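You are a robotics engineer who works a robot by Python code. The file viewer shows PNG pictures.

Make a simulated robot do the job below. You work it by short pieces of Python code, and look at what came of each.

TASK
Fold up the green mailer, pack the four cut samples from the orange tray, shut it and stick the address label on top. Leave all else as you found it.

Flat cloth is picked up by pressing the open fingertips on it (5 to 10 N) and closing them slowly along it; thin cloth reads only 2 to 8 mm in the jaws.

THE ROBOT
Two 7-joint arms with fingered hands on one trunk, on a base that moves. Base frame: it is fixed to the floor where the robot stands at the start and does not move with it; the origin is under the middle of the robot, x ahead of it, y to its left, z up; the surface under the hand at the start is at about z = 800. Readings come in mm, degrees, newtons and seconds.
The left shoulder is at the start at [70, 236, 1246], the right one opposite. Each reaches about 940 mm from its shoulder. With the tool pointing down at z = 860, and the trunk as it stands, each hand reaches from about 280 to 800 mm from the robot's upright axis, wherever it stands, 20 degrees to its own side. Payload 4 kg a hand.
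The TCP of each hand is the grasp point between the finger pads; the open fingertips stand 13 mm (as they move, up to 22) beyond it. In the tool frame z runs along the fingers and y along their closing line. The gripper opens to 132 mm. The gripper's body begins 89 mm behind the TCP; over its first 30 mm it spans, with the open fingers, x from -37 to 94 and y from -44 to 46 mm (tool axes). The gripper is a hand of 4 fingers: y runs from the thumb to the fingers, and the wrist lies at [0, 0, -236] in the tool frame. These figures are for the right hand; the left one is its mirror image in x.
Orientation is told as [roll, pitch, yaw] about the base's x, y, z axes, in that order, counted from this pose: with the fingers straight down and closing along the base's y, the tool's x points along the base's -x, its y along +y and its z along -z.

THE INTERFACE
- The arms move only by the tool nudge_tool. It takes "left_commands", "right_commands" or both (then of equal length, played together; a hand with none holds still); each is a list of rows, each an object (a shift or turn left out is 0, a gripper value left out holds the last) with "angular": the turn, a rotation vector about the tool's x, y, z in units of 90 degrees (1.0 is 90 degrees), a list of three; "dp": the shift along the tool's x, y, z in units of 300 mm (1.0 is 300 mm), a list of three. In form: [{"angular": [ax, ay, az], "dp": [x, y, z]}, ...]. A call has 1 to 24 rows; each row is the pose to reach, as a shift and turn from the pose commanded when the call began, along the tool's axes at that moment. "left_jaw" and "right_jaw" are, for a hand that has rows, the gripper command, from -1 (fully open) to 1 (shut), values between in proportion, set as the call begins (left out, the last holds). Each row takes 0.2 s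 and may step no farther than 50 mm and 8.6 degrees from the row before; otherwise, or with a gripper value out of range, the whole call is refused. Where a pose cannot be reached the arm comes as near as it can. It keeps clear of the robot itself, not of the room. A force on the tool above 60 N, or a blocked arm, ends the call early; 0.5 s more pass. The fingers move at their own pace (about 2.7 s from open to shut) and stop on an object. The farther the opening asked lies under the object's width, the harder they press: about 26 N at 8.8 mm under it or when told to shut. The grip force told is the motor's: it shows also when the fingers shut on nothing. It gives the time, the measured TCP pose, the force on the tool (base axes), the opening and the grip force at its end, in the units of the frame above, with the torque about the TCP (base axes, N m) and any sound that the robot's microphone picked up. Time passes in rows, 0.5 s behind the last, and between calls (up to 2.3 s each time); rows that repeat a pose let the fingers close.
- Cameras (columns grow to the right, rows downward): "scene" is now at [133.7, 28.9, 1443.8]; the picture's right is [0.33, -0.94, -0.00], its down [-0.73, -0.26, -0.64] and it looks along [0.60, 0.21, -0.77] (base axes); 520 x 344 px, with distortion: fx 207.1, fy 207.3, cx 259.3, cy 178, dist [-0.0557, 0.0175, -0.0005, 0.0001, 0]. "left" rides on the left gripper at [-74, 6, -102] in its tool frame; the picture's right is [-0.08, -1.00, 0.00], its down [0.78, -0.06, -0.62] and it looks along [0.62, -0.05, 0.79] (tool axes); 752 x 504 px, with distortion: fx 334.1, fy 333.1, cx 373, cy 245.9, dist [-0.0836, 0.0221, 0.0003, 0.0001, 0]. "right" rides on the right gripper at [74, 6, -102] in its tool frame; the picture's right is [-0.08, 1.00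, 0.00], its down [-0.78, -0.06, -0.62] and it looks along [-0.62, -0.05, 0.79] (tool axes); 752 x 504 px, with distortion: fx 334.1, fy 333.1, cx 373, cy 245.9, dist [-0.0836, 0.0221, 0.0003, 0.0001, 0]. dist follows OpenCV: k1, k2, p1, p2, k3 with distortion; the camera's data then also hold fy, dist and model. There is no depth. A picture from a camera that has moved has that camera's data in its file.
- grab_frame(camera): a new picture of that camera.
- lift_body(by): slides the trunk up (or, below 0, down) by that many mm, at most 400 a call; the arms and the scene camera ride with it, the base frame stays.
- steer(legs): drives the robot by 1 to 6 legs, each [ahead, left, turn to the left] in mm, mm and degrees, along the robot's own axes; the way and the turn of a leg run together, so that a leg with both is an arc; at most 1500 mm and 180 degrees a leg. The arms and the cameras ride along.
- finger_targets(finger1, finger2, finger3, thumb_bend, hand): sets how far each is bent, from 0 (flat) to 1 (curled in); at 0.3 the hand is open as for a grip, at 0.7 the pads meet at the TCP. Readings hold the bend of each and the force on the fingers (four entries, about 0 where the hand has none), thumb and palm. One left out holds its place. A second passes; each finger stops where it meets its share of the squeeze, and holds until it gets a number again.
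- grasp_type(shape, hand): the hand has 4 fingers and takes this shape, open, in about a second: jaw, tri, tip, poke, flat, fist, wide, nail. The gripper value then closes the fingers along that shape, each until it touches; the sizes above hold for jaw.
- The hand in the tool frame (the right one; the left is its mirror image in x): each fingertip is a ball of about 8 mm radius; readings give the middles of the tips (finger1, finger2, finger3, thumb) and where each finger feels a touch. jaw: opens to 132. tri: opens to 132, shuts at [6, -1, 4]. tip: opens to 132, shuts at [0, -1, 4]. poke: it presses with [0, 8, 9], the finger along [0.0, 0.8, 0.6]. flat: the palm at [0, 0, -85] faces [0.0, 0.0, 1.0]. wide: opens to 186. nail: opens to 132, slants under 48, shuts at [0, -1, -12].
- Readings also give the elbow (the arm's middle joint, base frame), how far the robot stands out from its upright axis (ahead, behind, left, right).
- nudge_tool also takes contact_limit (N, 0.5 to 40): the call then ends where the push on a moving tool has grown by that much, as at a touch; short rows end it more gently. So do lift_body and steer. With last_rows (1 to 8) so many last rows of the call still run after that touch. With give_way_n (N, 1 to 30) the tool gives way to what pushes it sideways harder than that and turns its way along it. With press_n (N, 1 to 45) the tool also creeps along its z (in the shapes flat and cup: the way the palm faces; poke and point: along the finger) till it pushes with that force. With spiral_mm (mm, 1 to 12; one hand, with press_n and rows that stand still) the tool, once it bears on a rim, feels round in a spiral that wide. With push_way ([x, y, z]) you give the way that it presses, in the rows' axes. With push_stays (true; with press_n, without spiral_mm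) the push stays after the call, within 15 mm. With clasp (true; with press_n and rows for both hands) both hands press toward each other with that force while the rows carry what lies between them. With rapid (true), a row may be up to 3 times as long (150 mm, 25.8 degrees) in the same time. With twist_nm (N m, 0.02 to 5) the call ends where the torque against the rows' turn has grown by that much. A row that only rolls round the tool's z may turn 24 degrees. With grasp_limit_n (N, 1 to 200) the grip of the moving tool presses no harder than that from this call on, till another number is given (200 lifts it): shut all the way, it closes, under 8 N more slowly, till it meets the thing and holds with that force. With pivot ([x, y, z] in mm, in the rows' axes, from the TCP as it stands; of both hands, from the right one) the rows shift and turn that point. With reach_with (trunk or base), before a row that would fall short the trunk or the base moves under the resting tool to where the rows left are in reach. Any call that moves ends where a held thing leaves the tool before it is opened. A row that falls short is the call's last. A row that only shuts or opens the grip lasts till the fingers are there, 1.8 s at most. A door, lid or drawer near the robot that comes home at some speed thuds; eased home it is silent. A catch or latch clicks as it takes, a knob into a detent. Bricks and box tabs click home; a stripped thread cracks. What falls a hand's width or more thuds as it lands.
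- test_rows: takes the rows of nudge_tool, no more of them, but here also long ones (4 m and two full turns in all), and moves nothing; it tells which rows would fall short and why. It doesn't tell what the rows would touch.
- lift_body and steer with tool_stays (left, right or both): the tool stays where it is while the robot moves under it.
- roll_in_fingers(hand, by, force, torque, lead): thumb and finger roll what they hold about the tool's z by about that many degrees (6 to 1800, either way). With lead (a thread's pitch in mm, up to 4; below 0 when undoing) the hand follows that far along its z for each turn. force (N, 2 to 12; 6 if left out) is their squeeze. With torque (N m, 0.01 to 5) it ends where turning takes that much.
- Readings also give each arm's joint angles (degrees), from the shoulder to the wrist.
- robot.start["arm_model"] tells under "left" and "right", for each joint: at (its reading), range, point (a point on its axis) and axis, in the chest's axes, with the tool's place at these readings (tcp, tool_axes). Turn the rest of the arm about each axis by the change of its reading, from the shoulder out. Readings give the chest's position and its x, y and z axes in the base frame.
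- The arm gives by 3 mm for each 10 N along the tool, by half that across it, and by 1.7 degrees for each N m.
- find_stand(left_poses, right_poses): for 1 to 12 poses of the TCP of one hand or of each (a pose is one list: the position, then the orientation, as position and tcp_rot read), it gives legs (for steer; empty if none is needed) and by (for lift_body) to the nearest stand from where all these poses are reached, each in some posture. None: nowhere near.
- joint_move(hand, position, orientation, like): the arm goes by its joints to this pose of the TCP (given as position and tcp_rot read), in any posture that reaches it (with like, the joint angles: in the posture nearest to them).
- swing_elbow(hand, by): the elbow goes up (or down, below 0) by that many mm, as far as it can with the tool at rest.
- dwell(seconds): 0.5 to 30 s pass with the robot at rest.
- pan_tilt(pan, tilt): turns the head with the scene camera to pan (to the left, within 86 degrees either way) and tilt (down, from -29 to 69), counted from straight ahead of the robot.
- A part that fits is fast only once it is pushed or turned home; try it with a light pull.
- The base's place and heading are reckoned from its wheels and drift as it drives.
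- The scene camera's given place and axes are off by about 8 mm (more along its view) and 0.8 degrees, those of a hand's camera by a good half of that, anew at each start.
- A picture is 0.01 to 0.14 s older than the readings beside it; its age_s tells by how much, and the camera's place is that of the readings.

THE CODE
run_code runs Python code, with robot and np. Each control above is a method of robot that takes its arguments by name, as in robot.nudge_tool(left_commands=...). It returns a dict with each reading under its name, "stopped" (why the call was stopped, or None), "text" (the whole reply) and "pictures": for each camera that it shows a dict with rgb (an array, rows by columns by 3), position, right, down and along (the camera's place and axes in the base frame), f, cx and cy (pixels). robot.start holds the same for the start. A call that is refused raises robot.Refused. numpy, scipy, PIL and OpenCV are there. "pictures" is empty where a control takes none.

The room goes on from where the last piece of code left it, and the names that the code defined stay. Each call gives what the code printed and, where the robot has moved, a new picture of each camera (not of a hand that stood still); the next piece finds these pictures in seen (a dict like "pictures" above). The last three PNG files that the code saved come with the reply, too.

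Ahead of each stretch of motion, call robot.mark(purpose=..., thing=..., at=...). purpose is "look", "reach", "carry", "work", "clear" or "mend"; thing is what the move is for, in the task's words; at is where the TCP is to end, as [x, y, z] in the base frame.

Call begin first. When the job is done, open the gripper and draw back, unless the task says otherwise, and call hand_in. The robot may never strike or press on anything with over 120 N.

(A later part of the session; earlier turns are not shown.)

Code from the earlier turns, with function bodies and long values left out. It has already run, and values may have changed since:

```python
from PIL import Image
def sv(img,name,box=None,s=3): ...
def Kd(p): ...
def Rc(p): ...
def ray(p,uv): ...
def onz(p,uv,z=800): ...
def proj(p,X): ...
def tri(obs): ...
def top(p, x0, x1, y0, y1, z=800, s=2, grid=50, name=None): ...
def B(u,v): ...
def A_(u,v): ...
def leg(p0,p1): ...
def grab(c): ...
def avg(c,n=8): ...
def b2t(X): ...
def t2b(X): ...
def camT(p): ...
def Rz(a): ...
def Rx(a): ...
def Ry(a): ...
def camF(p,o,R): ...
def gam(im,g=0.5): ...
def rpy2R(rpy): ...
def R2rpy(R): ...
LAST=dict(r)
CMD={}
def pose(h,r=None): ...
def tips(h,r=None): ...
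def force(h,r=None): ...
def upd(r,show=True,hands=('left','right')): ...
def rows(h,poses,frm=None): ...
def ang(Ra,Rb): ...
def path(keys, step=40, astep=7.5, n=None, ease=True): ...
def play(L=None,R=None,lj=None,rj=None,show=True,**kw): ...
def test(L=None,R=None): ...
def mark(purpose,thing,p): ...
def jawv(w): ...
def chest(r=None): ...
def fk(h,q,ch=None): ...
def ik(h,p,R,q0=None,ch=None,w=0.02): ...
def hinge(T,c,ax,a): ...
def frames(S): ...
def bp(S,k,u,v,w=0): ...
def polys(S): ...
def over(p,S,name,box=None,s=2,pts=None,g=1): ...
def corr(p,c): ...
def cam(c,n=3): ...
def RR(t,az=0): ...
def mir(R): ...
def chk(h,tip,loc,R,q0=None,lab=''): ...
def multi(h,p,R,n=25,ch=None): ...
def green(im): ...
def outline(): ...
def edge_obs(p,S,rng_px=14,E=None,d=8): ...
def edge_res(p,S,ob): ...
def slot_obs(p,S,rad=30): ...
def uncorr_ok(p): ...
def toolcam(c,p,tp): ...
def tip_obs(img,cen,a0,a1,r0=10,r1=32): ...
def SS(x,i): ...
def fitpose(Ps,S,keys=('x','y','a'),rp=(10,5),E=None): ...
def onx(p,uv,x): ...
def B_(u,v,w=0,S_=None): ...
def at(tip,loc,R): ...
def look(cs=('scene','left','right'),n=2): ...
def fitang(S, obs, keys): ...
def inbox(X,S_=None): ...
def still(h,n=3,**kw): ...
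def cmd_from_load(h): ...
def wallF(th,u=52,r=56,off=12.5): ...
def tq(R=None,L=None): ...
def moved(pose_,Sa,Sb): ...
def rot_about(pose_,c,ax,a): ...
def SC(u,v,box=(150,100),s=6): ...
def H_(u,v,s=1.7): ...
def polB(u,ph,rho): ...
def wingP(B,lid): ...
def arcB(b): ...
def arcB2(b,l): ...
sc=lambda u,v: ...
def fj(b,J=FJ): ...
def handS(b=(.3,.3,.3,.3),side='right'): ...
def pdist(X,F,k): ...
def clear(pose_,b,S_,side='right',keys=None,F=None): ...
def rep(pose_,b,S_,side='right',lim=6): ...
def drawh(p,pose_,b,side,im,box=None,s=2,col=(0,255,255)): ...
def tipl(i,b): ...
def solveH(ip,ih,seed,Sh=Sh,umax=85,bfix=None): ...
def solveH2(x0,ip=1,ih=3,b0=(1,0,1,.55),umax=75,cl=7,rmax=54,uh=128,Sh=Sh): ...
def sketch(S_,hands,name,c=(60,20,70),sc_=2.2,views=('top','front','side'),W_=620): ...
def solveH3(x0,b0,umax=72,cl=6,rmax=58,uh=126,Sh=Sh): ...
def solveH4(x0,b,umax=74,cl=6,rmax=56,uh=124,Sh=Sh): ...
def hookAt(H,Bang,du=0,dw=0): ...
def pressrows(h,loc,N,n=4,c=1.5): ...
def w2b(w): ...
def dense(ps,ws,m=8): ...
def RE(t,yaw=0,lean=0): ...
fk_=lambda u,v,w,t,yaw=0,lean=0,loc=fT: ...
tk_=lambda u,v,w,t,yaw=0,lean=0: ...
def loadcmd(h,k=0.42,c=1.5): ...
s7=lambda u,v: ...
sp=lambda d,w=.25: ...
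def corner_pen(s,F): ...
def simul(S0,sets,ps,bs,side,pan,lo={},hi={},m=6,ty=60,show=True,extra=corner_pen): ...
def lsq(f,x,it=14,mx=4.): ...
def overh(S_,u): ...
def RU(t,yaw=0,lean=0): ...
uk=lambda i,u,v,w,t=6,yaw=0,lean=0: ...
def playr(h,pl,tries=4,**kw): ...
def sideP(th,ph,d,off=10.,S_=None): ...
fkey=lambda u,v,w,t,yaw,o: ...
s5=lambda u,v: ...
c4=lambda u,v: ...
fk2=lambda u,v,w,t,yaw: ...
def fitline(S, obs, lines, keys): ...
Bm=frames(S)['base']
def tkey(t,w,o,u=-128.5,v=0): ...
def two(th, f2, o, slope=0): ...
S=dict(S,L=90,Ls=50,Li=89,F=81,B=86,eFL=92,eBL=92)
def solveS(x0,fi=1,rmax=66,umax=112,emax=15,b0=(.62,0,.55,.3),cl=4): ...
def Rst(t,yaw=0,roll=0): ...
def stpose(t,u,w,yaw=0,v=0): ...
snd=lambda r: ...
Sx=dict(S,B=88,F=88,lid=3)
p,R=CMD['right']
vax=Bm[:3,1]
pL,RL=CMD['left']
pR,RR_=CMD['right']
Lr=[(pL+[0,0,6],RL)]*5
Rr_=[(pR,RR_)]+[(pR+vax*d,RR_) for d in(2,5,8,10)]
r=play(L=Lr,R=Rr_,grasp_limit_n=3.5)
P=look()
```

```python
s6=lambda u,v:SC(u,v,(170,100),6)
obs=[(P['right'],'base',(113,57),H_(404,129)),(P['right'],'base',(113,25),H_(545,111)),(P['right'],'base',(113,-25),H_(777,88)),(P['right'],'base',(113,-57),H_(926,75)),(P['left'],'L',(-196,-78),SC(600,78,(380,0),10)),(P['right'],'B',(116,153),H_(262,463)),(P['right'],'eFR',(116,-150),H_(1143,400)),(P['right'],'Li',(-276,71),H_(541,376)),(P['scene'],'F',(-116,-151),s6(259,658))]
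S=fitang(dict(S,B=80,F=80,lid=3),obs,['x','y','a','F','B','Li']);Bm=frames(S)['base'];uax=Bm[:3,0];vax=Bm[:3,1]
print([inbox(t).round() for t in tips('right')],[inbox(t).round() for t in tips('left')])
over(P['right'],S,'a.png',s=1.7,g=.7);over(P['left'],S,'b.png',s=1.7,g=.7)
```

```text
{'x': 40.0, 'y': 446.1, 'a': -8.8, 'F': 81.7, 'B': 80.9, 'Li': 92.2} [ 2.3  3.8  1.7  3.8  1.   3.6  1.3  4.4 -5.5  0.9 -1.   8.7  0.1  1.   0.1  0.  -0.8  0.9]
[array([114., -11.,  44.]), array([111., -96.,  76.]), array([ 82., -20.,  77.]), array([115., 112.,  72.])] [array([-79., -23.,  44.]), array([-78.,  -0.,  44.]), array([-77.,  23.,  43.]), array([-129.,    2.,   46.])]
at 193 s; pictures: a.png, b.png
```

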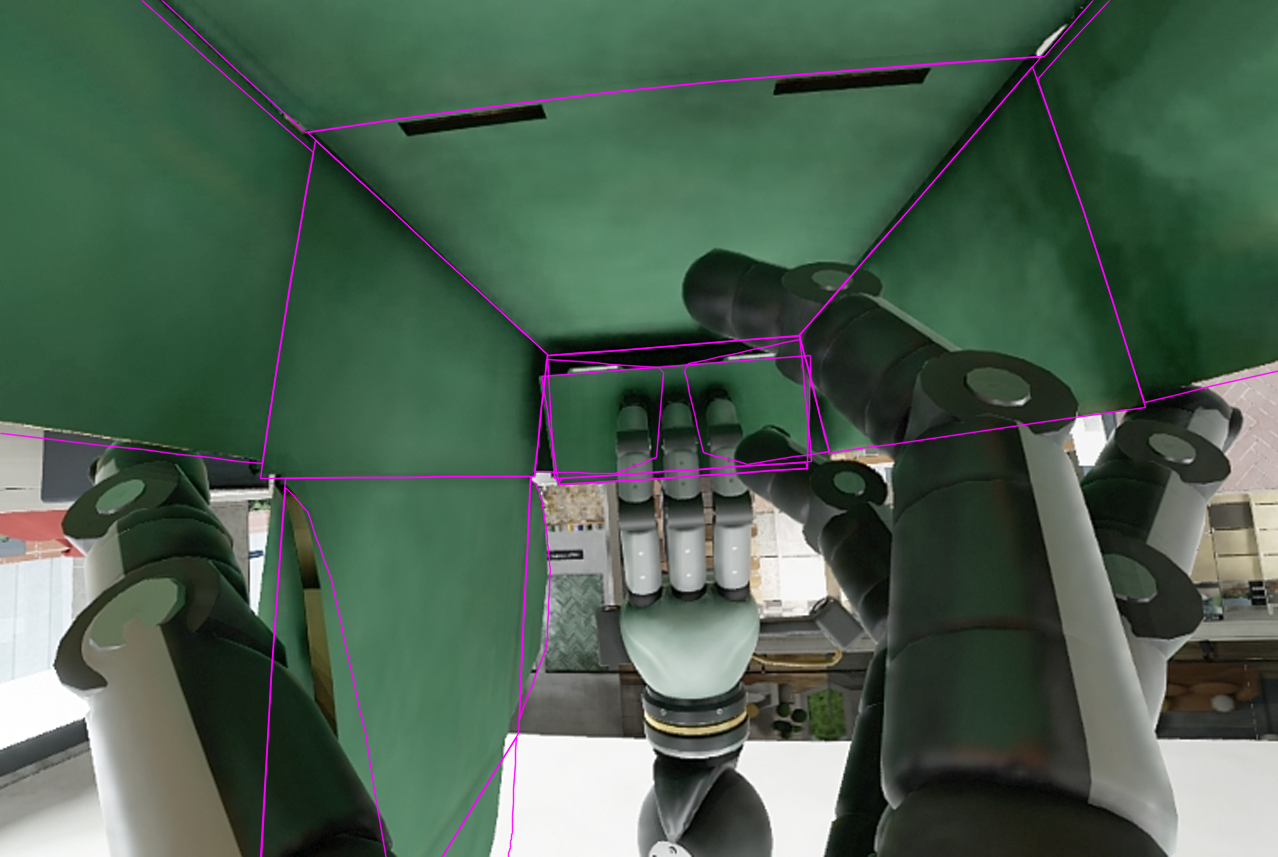

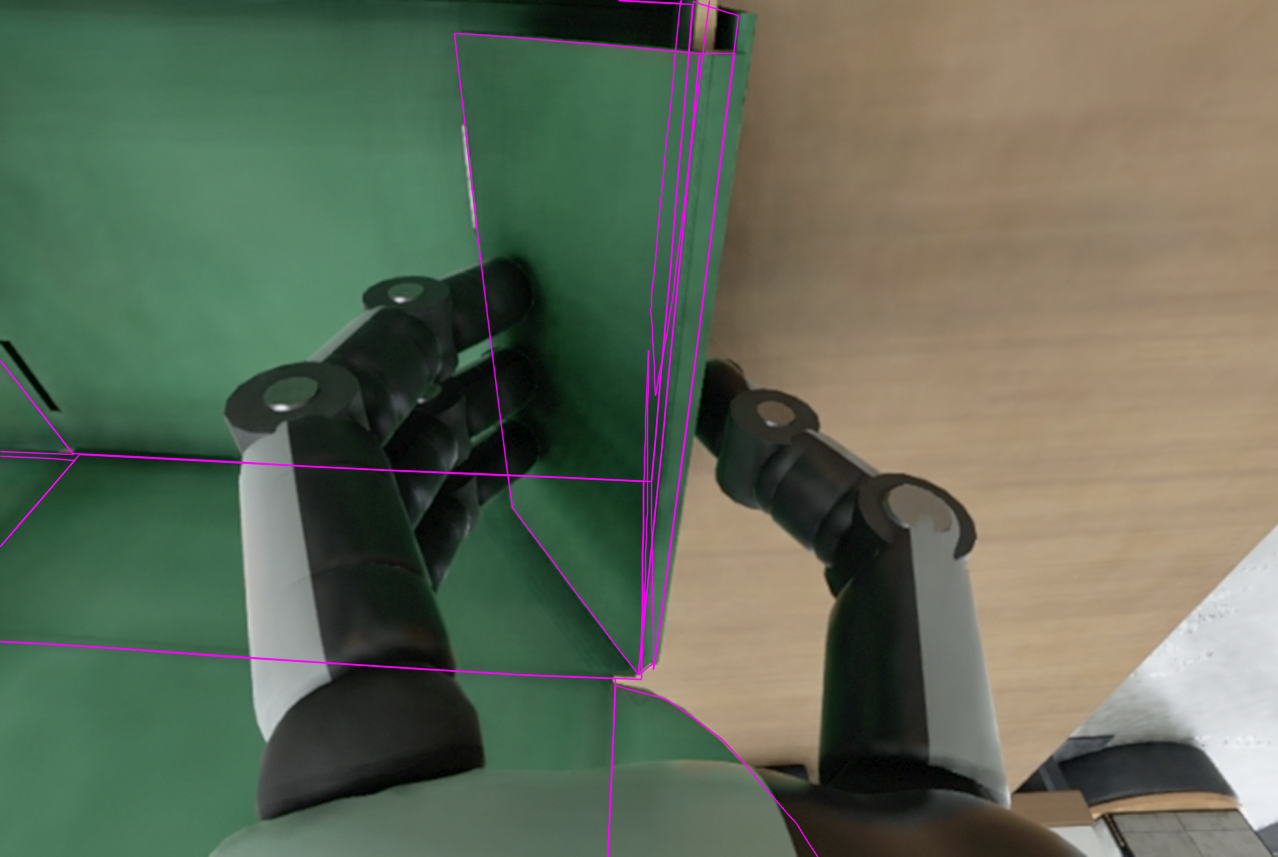

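```python
mark('mend','left inner wall of the green mailer',CMD['left'][0]+[0,0,10])
r=robot.finger_targets(finger1=.44,finger2=.44,finger3=.44,hand='left');upd(r,False);print(r['left_bend'],r['left_finger forces'],r['right_finger forces'])
pL,RL=CMD['left'];r=playr('left',[(pL+[0,0,5],RL),(pL+[0,0,9],RL)])
print([inbox(t).round() for t in tips('right')],[inbox(t).round() for t in tips('left')],r['left_bend'])
P=look()
over(P['right'],S,'a.png',s=1.7,g=.7);over(P['left'],S,'b.png',s=1.7,g=.7)
```

```text
[0.47, 0.47, 0.47, 0.67] [0.4, 0.4, 0.2, 0.0, 0.7, 0.0] [0.0, 2.3, 0.0, 0.1, 0.0, 0.1]
t 195.6 stopped: None
   left_touch [None, [0.2, 45.5, 10.6], None, [-0.2, -6.9, 4.3]]
   right_touch [None, [3.5, 99.9, -14.3], None, None]
   left joints allow a turn about the tool's z of [240.0, -120.0]
  left [-73.6 464.9 861.5] z [   0.    0. -100.] y [ 98. -19.   0.] F [0.1 0.5 0.1] M [-1. -3. -1.] w 55.3 g 0.4 ff [0.2, 0.4, 0.3, 0.0, 0.9, 0.1] q [ 102.   21. -123.   92.  -61.   10.   60.]
  right [143.  441.6 867.5] z [-70.  12. -70.] y [-18. -98.   0.] F [-0.7 -1.1  1.6] M [-18.   0.   2.] w 110.5 g 1.1 ff [0.0, 2.1, 0.1, 0.1, 0.0, 0.1] q [  84.   53. -112.  105.  -25.   13.  -28.]
[array([114., -11.,  44.]), array([110., -95.,  76.]), array([ 82., -20.,  77.]), array([114., 112.,  72.])] [array([-64., -24.,  53.]), array([-65.,  -0.,  54.]), array([-64.,  23.,  54.]), array([-131.,    1.,   55.])] [0.44, 0.44, 0.44, 0.67]
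at 196 s; pictures: scene, left, a.png, b.png
```

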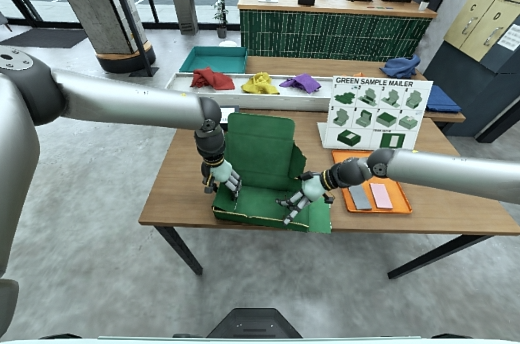

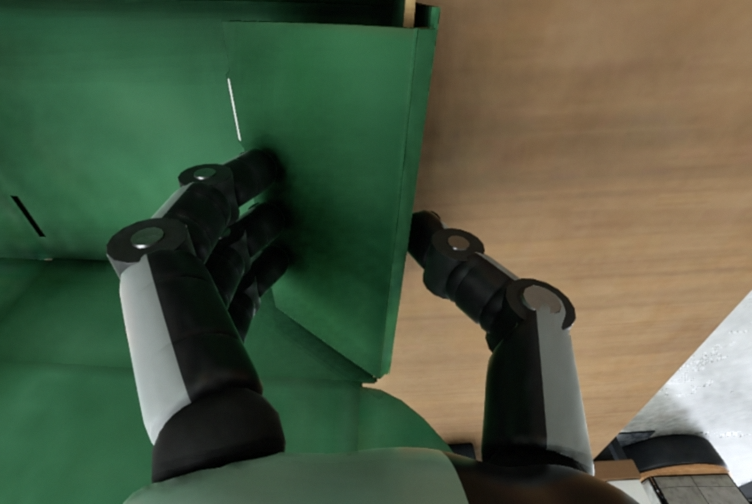

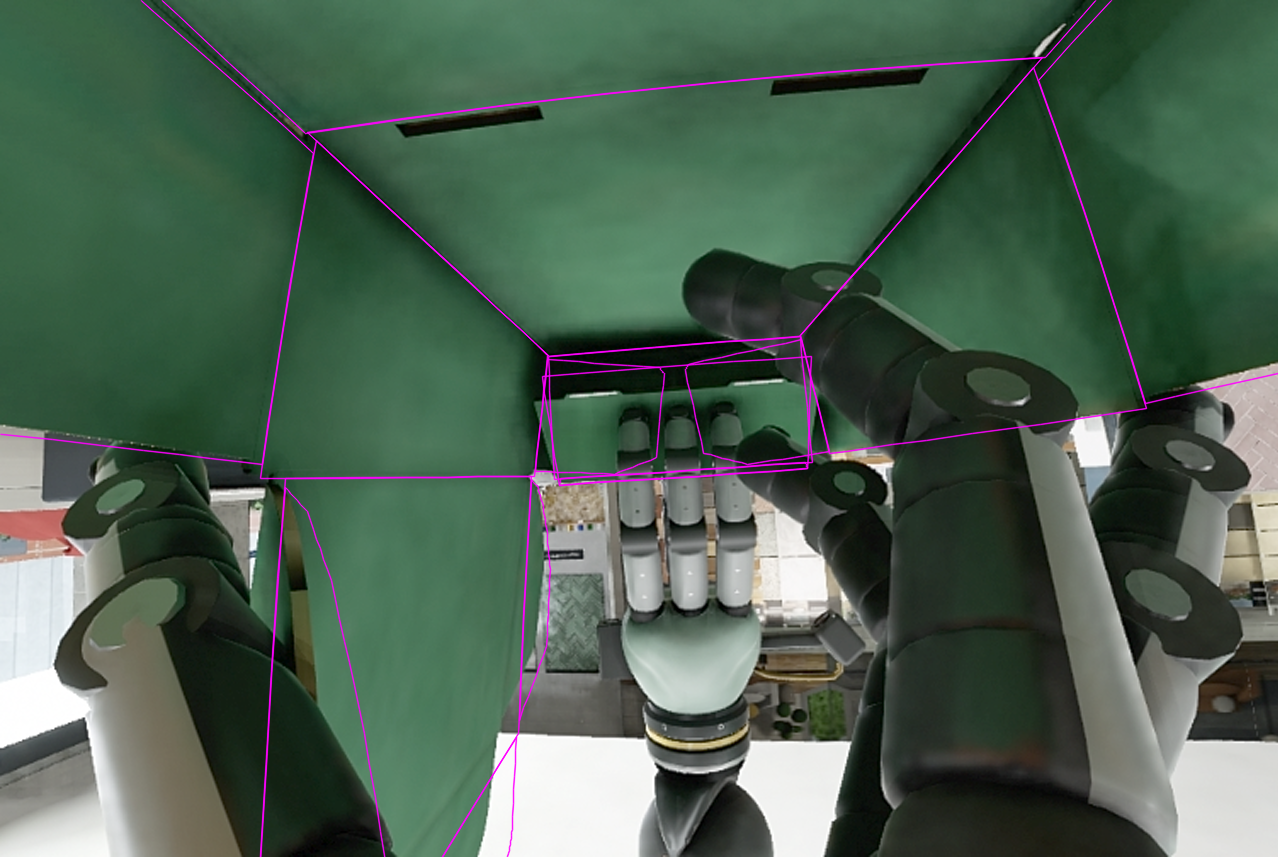

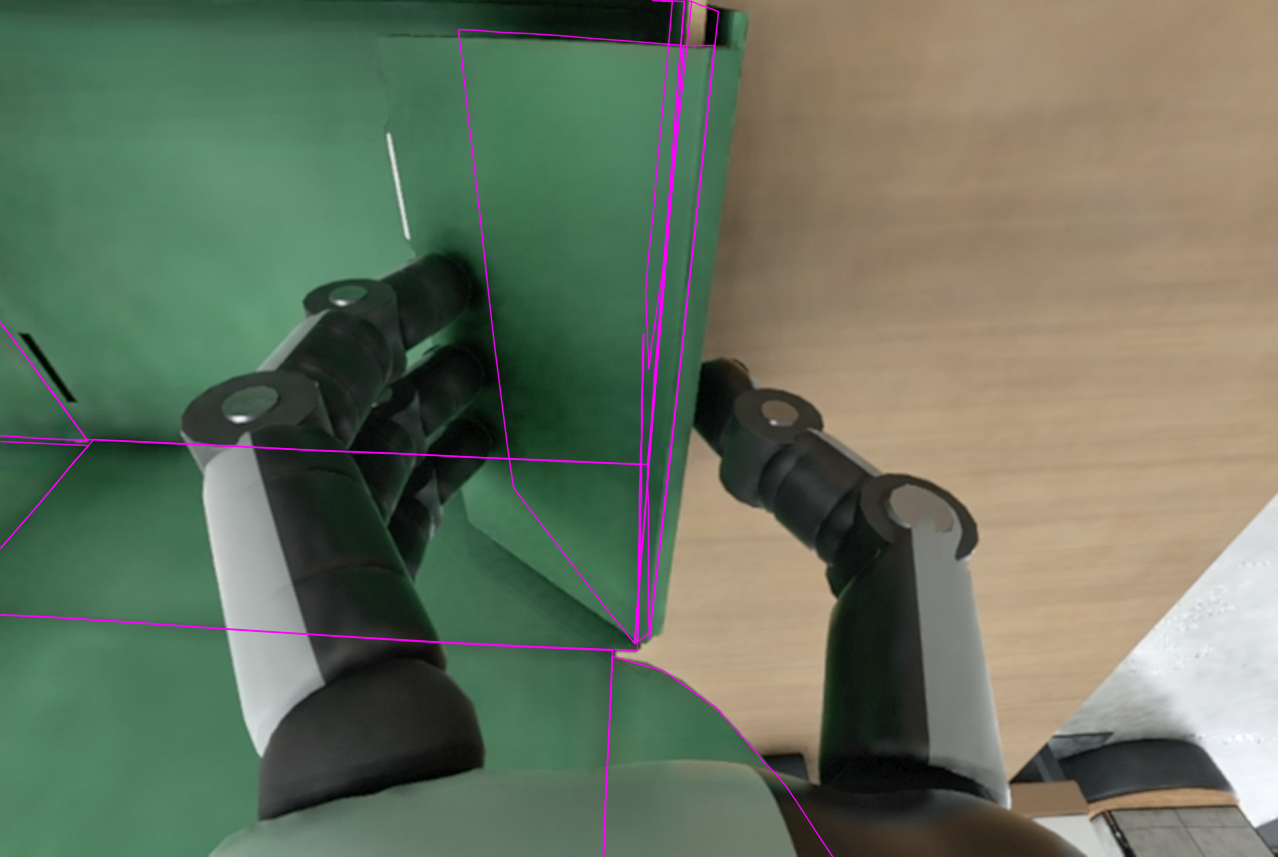

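```python
import inspect
look()
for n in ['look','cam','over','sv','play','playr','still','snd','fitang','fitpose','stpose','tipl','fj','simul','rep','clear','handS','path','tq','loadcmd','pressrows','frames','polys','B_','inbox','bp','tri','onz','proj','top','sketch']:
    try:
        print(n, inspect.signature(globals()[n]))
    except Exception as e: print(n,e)
print(S)
print(LAST['text'] if 'text' in LAST else LAST.keys())
```

```text
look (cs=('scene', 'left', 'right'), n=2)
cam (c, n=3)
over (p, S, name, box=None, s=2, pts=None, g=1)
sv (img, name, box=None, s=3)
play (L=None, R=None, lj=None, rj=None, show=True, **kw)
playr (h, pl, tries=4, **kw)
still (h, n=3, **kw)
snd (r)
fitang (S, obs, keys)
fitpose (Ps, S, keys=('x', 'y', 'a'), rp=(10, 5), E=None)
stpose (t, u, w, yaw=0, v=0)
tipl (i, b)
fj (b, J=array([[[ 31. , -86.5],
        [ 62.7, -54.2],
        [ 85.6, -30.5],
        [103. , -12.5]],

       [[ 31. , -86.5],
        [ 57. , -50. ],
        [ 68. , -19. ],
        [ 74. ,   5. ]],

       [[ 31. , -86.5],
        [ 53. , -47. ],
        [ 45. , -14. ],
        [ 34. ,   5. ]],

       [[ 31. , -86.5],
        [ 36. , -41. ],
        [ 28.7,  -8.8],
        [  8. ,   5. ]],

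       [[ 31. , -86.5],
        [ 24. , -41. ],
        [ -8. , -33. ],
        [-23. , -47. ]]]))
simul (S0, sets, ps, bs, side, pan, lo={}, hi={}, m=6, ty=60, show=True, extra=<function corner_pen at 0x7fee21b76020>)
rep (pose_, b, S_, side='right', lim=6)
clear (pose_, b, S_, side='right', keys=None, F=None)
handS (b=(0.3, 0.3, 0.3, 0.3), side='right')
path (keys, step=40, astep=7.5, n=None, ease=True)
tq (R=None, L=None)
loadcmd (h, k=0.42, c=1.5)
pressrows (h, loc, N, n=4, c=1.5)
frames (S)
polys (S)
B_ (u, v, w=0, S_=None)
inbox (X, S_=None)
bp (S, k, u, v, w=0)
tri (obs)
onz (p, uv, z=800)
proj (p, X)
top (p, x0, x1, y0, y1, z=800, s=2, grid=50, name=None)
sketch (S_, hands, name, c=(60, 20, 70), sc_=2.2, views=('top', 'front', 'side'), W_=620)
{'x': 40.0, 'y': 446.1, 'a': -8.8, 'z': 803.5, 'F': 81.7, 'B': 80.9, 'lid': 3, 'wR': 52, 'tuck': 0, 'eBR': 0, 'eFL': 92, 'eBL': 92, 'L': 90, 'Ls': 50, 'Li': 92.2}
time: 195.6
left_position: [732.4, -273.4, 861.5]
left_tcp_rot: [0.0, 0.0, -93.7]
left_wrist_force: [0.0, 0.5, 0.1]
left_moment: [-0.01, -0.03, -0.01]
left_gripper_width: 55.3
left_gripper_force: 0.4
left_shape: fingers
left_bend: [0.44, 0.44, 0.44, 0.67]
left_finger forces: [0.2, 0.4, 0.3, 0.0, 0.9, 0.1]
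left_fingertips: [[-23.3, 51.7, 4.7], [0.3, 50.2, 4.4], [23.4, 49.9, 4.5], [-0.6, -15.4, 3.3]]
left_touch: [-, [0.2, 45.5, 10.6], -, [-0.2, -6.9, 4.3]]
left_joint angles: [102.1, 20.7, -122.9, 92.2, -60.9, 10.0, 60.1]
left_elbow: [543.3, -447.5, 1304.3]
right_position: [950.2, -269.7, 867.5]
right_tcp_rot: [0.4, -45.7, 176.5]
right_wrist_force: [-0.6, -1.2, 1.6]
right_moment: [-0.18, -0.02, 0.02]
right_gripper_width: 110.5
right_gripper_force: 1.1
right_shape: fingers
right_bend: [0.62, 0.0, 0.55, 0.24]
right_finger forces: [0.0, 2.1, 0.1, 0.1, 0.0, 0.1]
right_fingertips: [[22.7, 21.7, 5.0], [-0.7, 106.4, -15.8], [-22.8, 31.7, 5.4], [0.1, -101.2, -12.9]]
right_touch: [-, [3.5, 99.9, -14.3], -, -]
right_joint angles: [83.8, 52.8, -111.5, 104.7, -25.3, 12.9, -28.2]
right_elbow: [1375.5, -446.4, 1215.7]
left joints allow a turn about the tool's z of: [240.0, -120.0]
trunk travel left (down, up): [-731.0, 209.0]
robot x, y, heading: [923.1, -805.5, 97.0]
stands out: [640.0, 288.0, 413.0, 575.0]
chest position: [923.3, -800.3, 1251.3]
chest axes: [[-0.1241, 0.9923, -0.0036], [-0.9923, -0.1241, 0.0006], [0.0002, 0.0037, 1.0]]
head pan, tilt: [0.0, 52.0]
at 196 s; pictures: none, as the robot has not moved
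```

```python
P=look()
print(type(P), P.keys() if hasattr(P,'keys') else None)
import inspect
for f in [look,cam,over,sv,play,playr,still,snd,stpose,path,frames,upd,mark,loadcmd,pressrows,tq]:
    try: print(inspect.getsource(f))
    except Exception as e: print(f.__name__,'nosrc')
```

```text
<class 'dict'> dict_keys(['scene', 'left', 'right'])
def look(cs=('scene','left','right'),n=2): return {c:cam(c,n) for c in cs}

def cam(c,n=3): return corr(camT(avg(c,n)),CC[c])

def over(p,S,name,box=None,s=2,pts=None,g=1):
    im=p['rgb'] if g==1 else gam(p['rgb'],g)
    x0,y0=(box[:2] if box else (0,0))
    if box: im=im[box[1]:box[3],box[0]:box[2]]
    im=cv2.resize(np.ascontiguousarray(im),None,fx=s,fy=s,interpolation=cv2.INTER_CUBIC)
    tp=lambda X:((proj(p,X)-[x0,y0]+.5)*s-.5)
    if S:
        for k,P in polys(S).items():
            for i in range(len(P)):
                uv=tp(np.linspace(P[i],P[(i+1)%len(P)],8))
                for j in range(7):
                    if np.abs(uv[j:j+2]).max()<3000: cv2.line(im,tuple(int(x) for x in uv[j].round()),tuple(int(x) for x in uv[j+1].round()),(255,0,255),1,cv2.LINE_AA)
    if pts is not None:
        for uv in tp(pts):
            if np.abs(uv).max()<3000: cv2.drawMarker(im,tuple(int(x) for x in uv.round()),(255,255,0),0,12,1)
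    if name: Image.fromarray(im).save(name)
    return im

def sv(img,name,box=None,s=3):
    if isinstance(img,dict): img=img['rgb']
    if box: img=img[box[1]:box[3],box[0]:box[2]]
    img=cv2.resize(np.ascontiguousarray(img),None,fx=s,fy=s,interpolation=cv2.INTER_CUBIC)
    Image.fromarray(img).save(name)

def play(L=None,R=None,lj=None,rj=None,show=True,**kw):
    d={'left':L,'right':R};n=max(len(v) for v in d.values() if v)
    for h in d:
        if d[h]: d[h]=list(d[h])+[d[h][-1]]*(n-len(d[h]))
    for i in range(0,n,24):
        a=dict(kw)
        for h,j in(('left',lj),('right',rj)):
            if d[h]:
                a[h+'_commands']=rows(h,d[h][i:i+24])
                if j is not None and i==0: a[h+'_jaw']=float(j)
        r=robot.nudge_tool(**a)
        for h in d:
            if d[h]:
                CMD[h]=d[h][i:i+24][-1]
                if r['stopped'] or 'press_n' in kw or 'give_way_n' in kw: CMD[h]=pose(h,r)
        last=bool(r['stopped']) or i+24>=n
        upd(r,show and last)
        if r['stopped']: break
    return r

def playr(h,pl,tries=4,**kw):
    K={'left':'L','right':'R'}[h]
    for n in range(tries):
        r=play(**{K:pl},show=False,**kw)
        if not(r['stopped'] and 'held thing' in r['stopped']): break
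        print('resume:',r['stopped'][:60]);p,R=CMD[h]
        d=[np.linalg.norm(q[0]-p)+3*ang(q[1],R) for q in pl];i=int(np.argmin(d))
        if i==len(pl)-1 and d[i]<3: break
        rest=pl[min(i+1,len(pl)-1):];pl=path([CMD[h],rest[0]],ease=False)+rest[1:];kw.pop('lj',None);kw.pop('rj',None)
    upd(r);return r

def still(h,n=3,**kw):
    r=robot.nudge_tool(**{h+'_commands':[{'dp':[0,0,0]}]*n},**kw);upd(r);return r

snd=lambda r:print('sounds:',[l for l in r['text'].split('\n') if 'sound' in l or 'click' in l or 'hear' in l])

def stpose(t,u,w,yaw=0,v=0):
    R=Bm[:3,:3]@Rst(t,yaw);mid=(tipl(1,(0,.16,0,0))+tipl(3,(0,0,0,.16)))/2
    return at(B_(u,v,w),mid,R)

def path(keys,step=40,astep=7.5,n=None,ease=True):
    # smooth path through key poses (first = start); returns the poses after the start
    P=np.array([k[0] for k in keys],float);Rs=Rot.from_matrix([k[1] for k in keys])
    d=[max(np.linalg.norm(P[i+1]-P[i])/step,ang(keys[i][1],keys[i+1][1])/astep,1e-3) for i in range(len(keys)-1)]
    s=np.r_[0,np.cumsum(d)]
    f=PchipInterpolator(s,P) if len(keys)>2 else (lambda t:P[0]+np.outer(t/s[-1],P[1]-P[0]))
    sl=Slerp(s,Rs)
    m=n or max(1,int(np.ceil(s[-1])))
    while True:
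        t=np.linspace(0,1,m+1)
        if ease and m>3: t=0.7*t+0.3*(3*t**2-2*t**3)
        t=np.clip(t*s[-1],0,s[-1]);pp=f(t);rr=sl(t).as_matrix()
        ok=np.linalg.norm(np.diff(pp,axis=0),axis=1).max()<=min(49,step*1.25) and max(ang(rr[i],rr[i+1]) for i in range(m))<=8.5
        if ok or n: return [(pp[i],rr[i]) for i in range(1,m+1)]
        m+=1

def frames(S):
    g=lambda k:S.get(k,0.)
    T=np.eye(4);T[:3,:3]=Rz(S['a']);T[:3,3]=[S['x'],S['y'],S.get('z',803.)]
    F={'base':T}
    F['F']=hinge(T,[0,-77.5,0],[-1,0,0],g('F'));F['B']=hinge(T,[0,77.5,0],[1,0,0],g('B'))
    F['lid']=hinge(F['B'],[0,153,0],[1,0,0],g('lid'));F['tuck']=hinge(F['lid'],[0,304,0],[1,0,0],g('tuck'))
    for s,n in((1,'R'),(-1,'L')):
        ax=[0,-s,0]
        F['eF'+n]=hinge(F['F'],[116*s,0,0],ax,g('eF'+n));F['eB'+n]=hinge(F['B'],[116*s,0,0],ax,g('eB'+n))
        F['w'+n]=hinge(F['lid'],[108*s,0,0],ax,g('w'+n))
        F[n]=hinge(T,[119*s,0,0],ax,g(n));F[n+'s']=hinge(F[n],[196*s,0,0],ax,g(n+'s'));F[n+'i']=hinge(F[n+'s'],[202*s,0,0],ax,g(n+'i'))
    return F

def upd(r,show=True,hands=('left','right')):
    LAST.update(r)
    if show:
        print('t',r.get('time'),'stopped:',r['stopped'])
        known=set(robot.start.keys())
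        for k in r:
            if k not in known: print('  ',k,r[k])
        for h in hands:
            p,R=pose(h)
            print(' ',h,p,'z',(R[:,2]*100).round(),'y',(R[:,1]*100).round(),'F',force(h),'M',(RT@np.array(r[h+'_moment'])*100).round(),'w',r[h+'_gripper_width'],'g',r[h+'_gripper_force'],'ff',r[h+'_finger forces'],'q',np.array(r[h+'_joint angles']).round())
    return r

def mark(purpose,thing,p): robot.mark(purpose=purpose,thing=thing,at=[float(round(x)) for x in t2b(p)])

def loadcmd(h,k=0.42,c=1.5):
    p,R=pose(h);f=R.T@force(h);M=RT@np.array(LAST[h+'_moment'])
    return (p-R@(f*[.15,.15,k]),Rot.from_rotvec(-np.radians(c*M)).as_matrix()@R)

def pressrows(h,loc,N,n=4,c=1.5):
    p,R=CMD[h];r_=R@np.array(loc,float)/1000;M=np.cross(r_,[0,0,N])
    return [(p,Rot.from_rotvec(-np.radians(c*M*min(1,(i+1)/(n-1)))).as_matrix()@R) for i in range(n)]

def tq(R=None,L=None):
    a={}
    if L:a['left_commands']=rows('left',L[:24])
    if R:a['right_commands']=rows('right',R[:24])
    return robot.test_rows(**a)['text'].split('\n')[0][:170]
at 196 s; pictures: none, as the robot has not moved
```

```python
sv(P['scene'],'a.png',(130,90,400,300),4)
over(P['left'],None,'b.png',s=1.6)
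over(P['right'],None,'c.png',s=1.6)
```

```text
at 196 s; pictures: a.png, b.png, c.png
```

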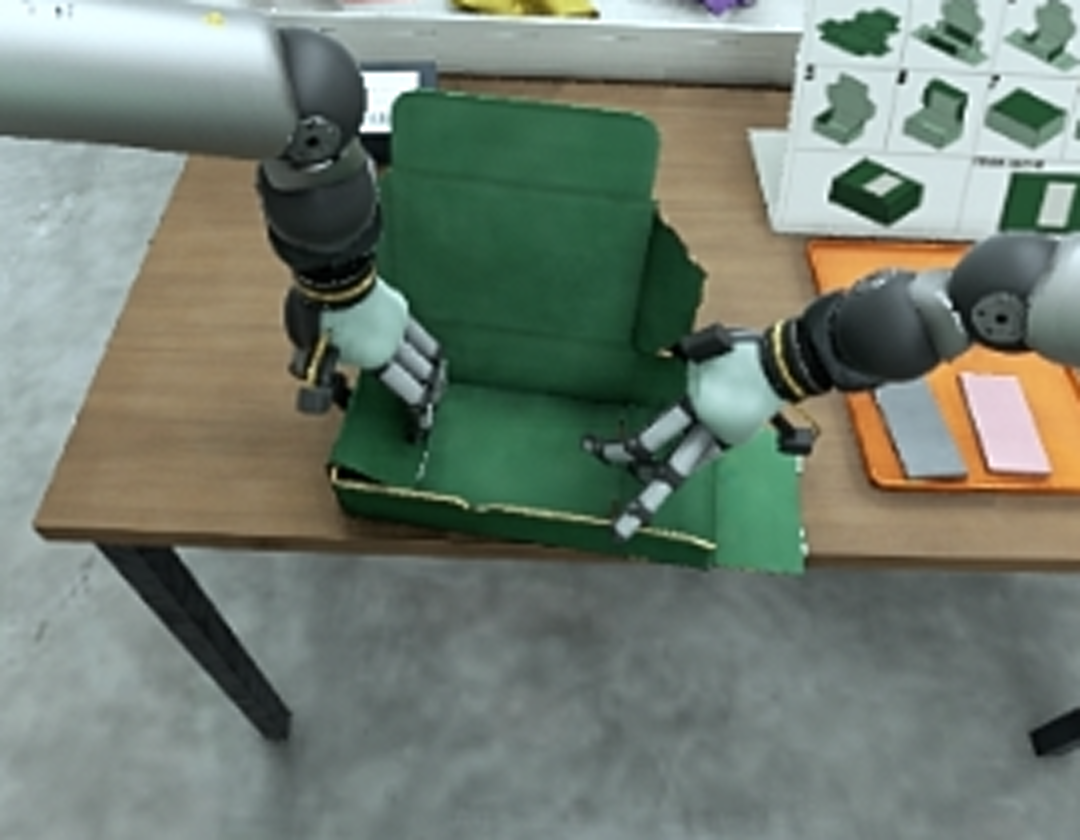

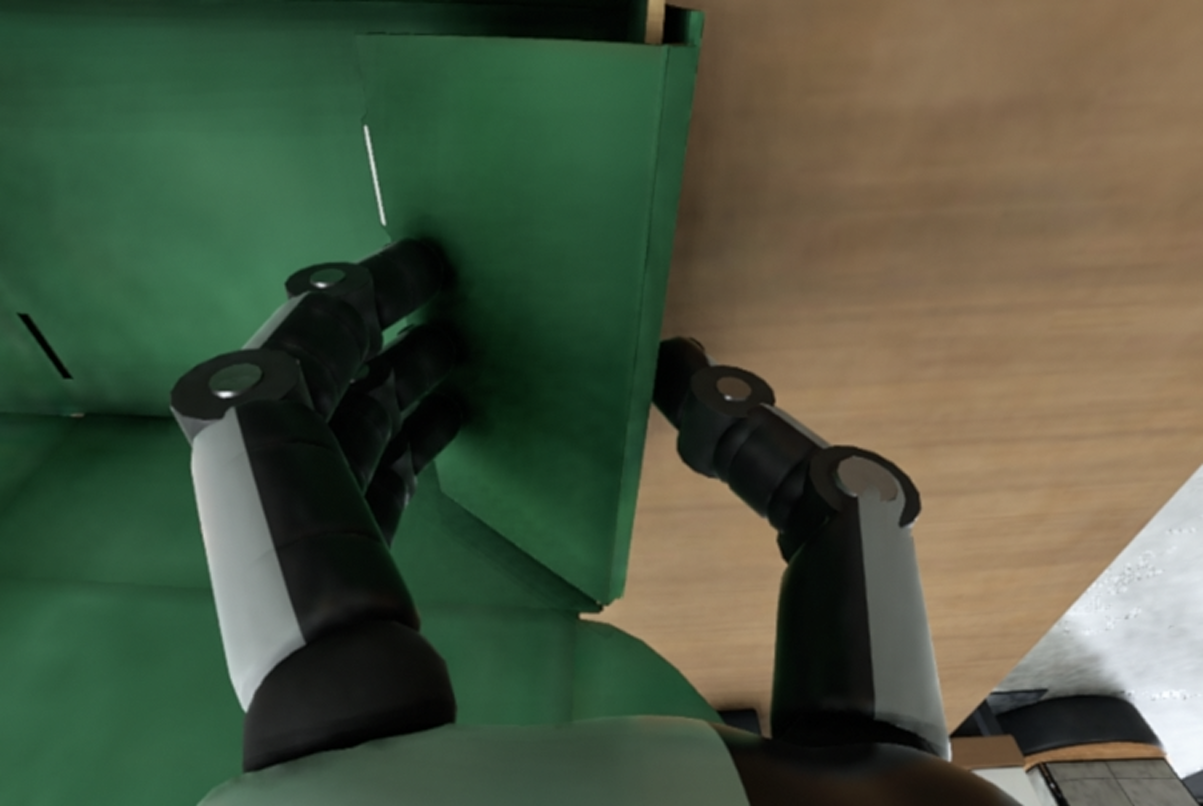

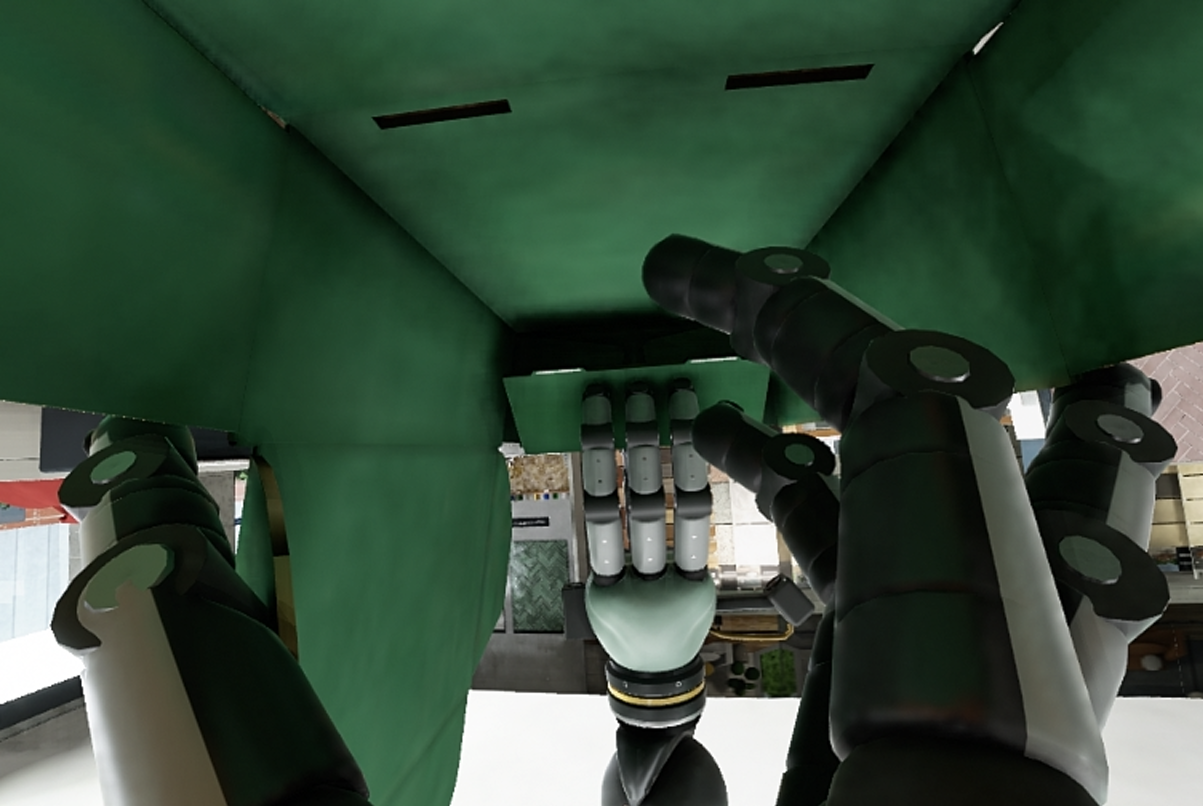

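```python
print(inbox(tips('right')).round(1), inbox(pose('right')[0]).round(1))
mark('work','green mailer: hold front and back walls upright',pose('right')[0])
r=robot.finger_targets(finger2=0.09,thumb_bend=0.31,hand='right');upd(r)
print(r['right_bend'],r['right_touch'],inbox(tips('right')).round(1))
print(inbox(tips('left')).round(1))
```

```text
[[114.1 -10.8  44.4]
 [110.5 -95.3  76.1]
 [ 81.8 -19.8  76.7]
 [114.4 112.3  72.4]] [102.5  11.3  64. ]
t 196.8 stopped: None
   left_mean force [0.17, -0.24, -0.02]
   left_touch [None, [-0.6, 45.8, 10.8], None, [0.5, -7.4, 3.9]]
   right_mean force [0.41, -0.4, 2.0]
   right_touch [None, [3.6, 99.9, -15.1], None, [0.7, -77.0, -12.7]]
  left [-73.7 465.  861.6] z [   0.    0. -100.] y [ 98. -19.   0.] F [ 0.9 -0.7  0.3] M [-2. -2.  0.] w 55.2 g 1.0 ff [0.3, 0.3, 0.3, 0.0, 1.2, 0.0] q [ 102.   21. -123.   92.  -61.   10.   60.]
  right [144.4 442.2 868. ] z [-71.  13. -70.] y [-18. -98.   0.] F [0.7 0.7 2.7] M [-4. -0. -6.] w 98.0 g 1.1 ff [0.0, 1.6, 0.1, 0.1, 1.9, 0.0] q [  84.   53. -112.  105.  -25.   13.  -28.]
[0.62, 0.0, 0.55, 0.31] [None, [3.6, 99.9, -15.1], None, [0.7, -77.0, -12.7]] [[115.3  -9.9  44.8]
 [111.5 -94.5  76.3]
 [ 83.1 -18.9  77.2]
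 [109.5 101.1  67.7]]
[[ -64.4  -23.8   53.4]
 [ -65.1   -0.2   53.7]
 [ -64.6   22.9   53.6]
 [-130.7    1.2   54.8]]
at 197 s; pictures: scene, right
```

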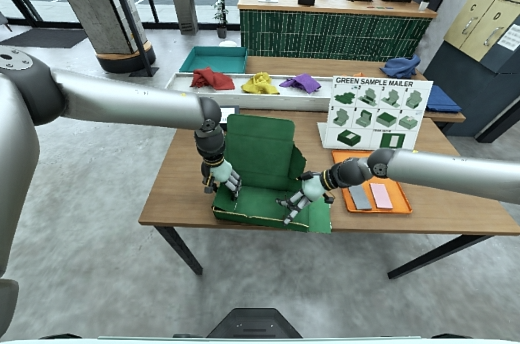

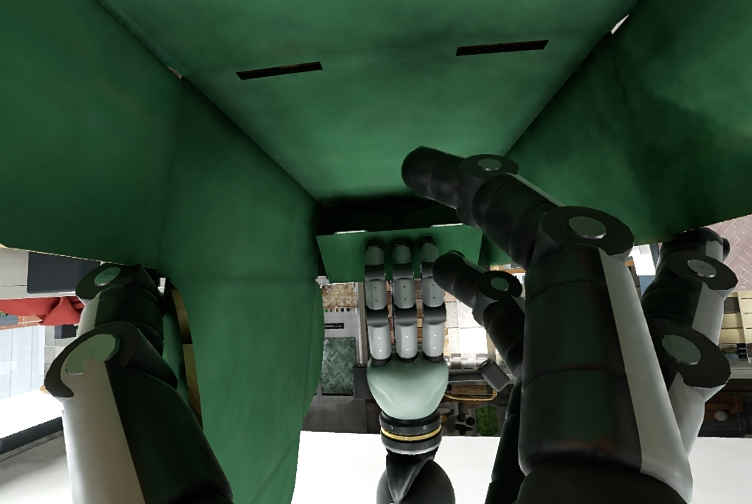

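```python
still('right',1,grasp_limit_n=12)
r=robot.finger_targets(finger2=0.08,thumb_bend=0.38,hand='right');upd(r);snd(r)
print(r['right_bend'],r['right_fingertips'],inbox(tips('right')).round(1))
print(inbox(tips('left')).round(1))
P=look();over(P['left'],None,'b.png',s=1.6)
over(P['right'],S,'c.png',s=1.6)
```

```text
t 197.5 stopped: None
   left_mean force [-0.45, -0.07, -0.42]
   left_touch [None, None, None, [-0.1, -7.5, 4.0]]
   right_mean force [1.59, 0.32, 3.45]
   right_touch [None, [3.7, 100.7, -14.7], None, [0.6, -71.0, -12.4]]
   right joints allow a turn about the tool's z of [210.0, -150.0]
  left [-73.6 464.9 861.6] z [   0.    0. -100.] y [ 98. -19.   0.] F [-0.6  0.3 -0.1] M [ 1. -2.  0.] w 55.2 g 1.7 ff [0.2, 0.3, 0.2, 0.0, 1.2, 0.0] q [ 102.   21. -123.   92.  -61.   10.   60.]
  right [145.  442.9 866.6] z [-70.  13. -70.] y [-18. -98.  -0.] F [1.9 0.1 4.4] M [  9.  -5. -23.] w 93.1 g 2.8 ff [0.0, 1.6, 0.0, 0.1, 3.9, 0.0] q [  84.   53. -112.  105.  -25.   12.  -28.]
t 198.9 stopped: None
   left_mean force [-0.56, -0.48, 0.15]
   left_touch [None, [-0.8, 46.4, 11.1], None, [-0.3, -7.5, 4.4]]
   right_mean force [1.04, -0.22, 3.6]
   right_touch [None, [2.4, 97.5, -14.6], None, [0.7, -66.4, -14.3]]
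  left [-73.7 465.1 861.7] z [   0.    0. -100.] y [ 98. -19.   0.] F [-0.5 -0.  -0.2] M [0. 0. 1.] w 54.9 g 0.8 ff [0.3, 0.5, 0.0, 0.1, 1.1, 0.0] q [ 102.   21. -123.   92.  -61.   10.   60.]
  right [143.7 442.8 868.1] z [-71.  12. -70.] y [-18. -98.   1.] F [ 0.3 -0.1  3. ] M [-23.   3.   2.] w 89.8 g 1.6 ff [0.1, 2.2, 0.0, 0.0, 0.5, 0.0] q [  84.   53. -112.  105.  -25.   13.  -28.]
sounds: []
[0.62, 0.0, 0.55, 0.34] [[22.7, 21.7, 5.0], [-0.1, 105.5, -15.1], [-22.8, 31.7, 5.4], [0.2, -81.0, -1.0]] [[114.7  -9.5  45. ]
 [111.2 -93.   76. ]
 [ 82.5 -18.5  77.4]
 [105.8  93.6  64.6]]
[[ -65.8  -22.7   53.3]
 [ -65.6   -0.6   52.4]
 [ -64.6   23.    53.7]
 [-130.7    1.3   54.9]]
at 199 s; pictures: scene, right, b.png, c.png
```

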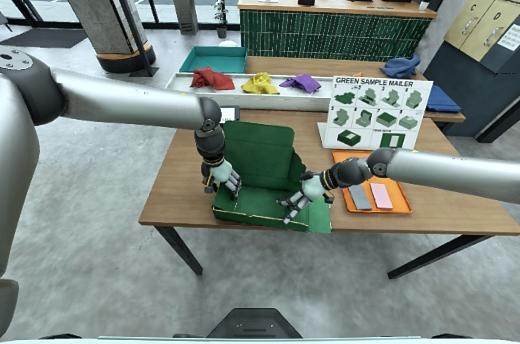

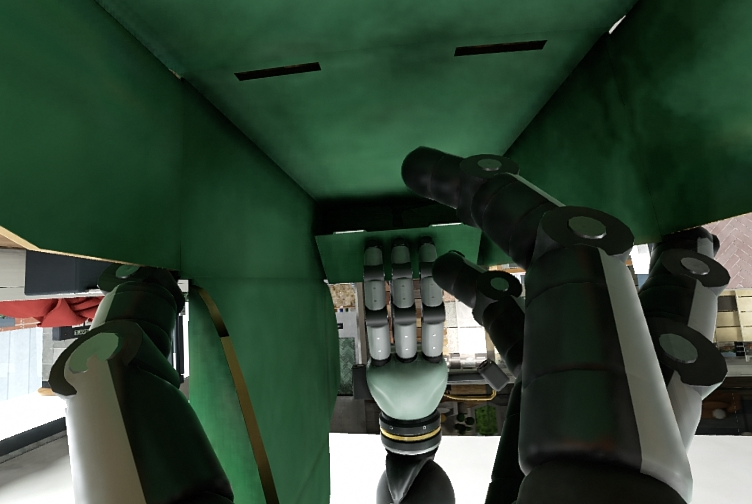

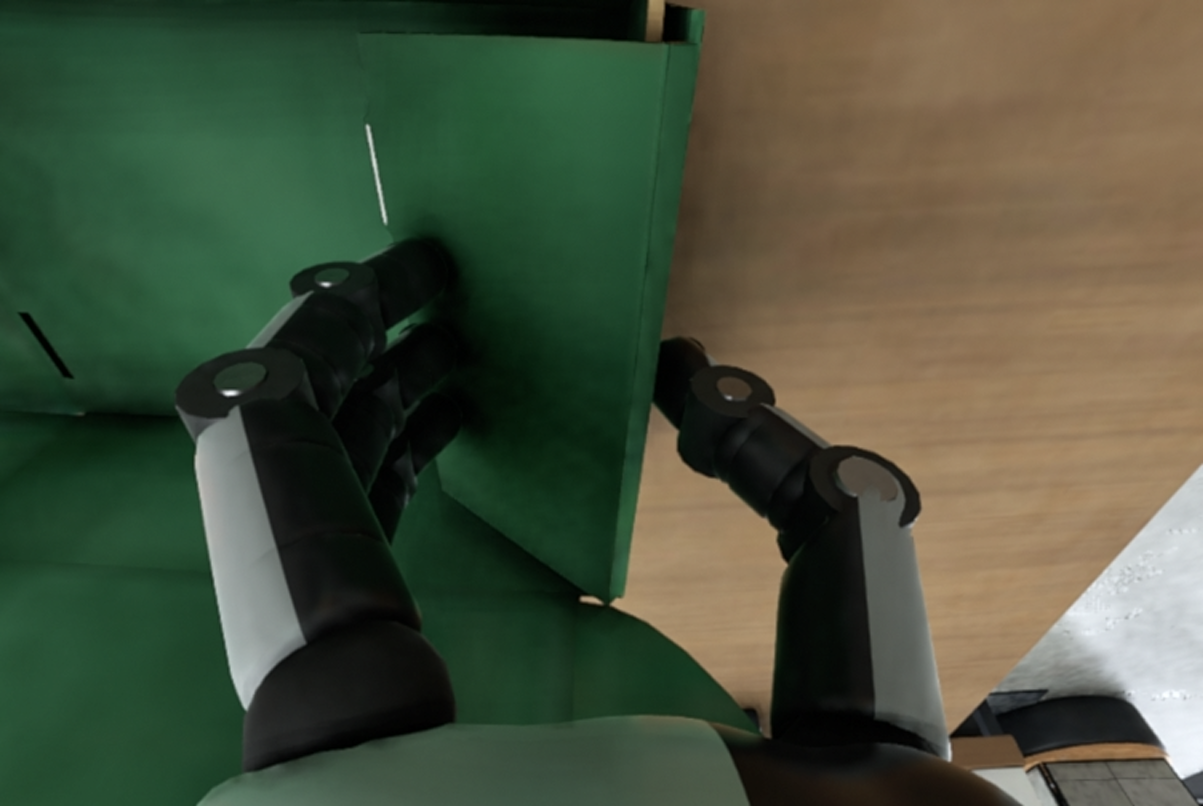

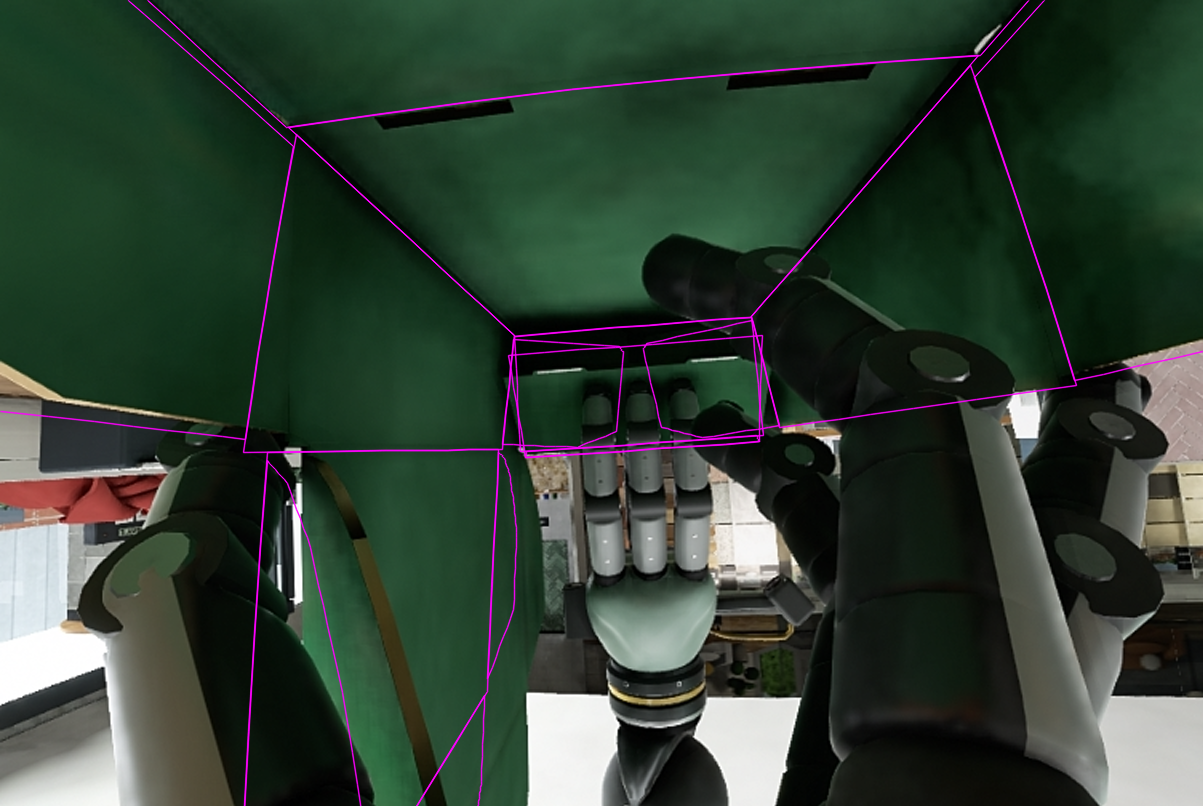

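```python
r=robot.finger_targets(finger2=0.11,hand='right');upd(r);snd(r)
print(r['right_bend'],r['right_fingertips'],inbox(tips('right')).round(1))
print(inbox(tips('left')).round(1))
S2=dict(S,B=89,F=88)
P=look();over(P['left'],None,'b.png',s=1.6)
over(P['right'],S2,'c.png',s=1.6)
```

```text
t 200.2 stopped: None
   left_mean force [-0.29, 0.28, 0.13]
   left_touch [None, None, [23.4, 46.1, 11.6], [0.4, -8.0, 4.4]]
   right_mean force [0.89, -0.6, 3.17]
   right_touch [None, [2.6, 95.7, -14.5], None, [0.3, -70.9, -14.2]]
  left [-73.7 465.1 861.6] z [   0.    0. -100.] y [ 98. -19.   0.] F [-1.1 -0.2  0.7] M [ 1. -4.  1.] w 55.3 g 1.1 ff [0.3, 0.2, 0.4, 0.0, 1.0, 0.0] q [ 102.   21. -123.   92.  -61.   10.   60.]
  right [143.7 442.5 868.1] z [-71.  12. -70.] y [-17. -98.   1.] F [2.3 0.6 4.1] M [-33.   1.   9.] w 88.4 g 2.0 ff [0.1, 3.4, 0.0, 0.0, 1.3, 0.0] q [  84.   53. -112.  104.  -26.   14.  -28.]
sounds: []
[0.62, 0.01, 0.55, 0.37] [[22.7, 21.7, 5.0], [0.5, 102.9, -13.4], [-22.8, 31.7, 5.4], [-0.1, -78.8, -4.1]] [[114.8  -9.9  45.2]
 [110.8 -90.6  75. ]
 [ 82.6 -18.8  77.6]
 [107.6  91.1  66.5]]
[[ -64.6  -23.2   53. ]
 [ -64.7   -0.    53. ]
 [ -64.6   23.    53.6]
 [-130.7    1.3   54.8]]
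at 201 s; pictures: scene, right, b.png, c.png
```

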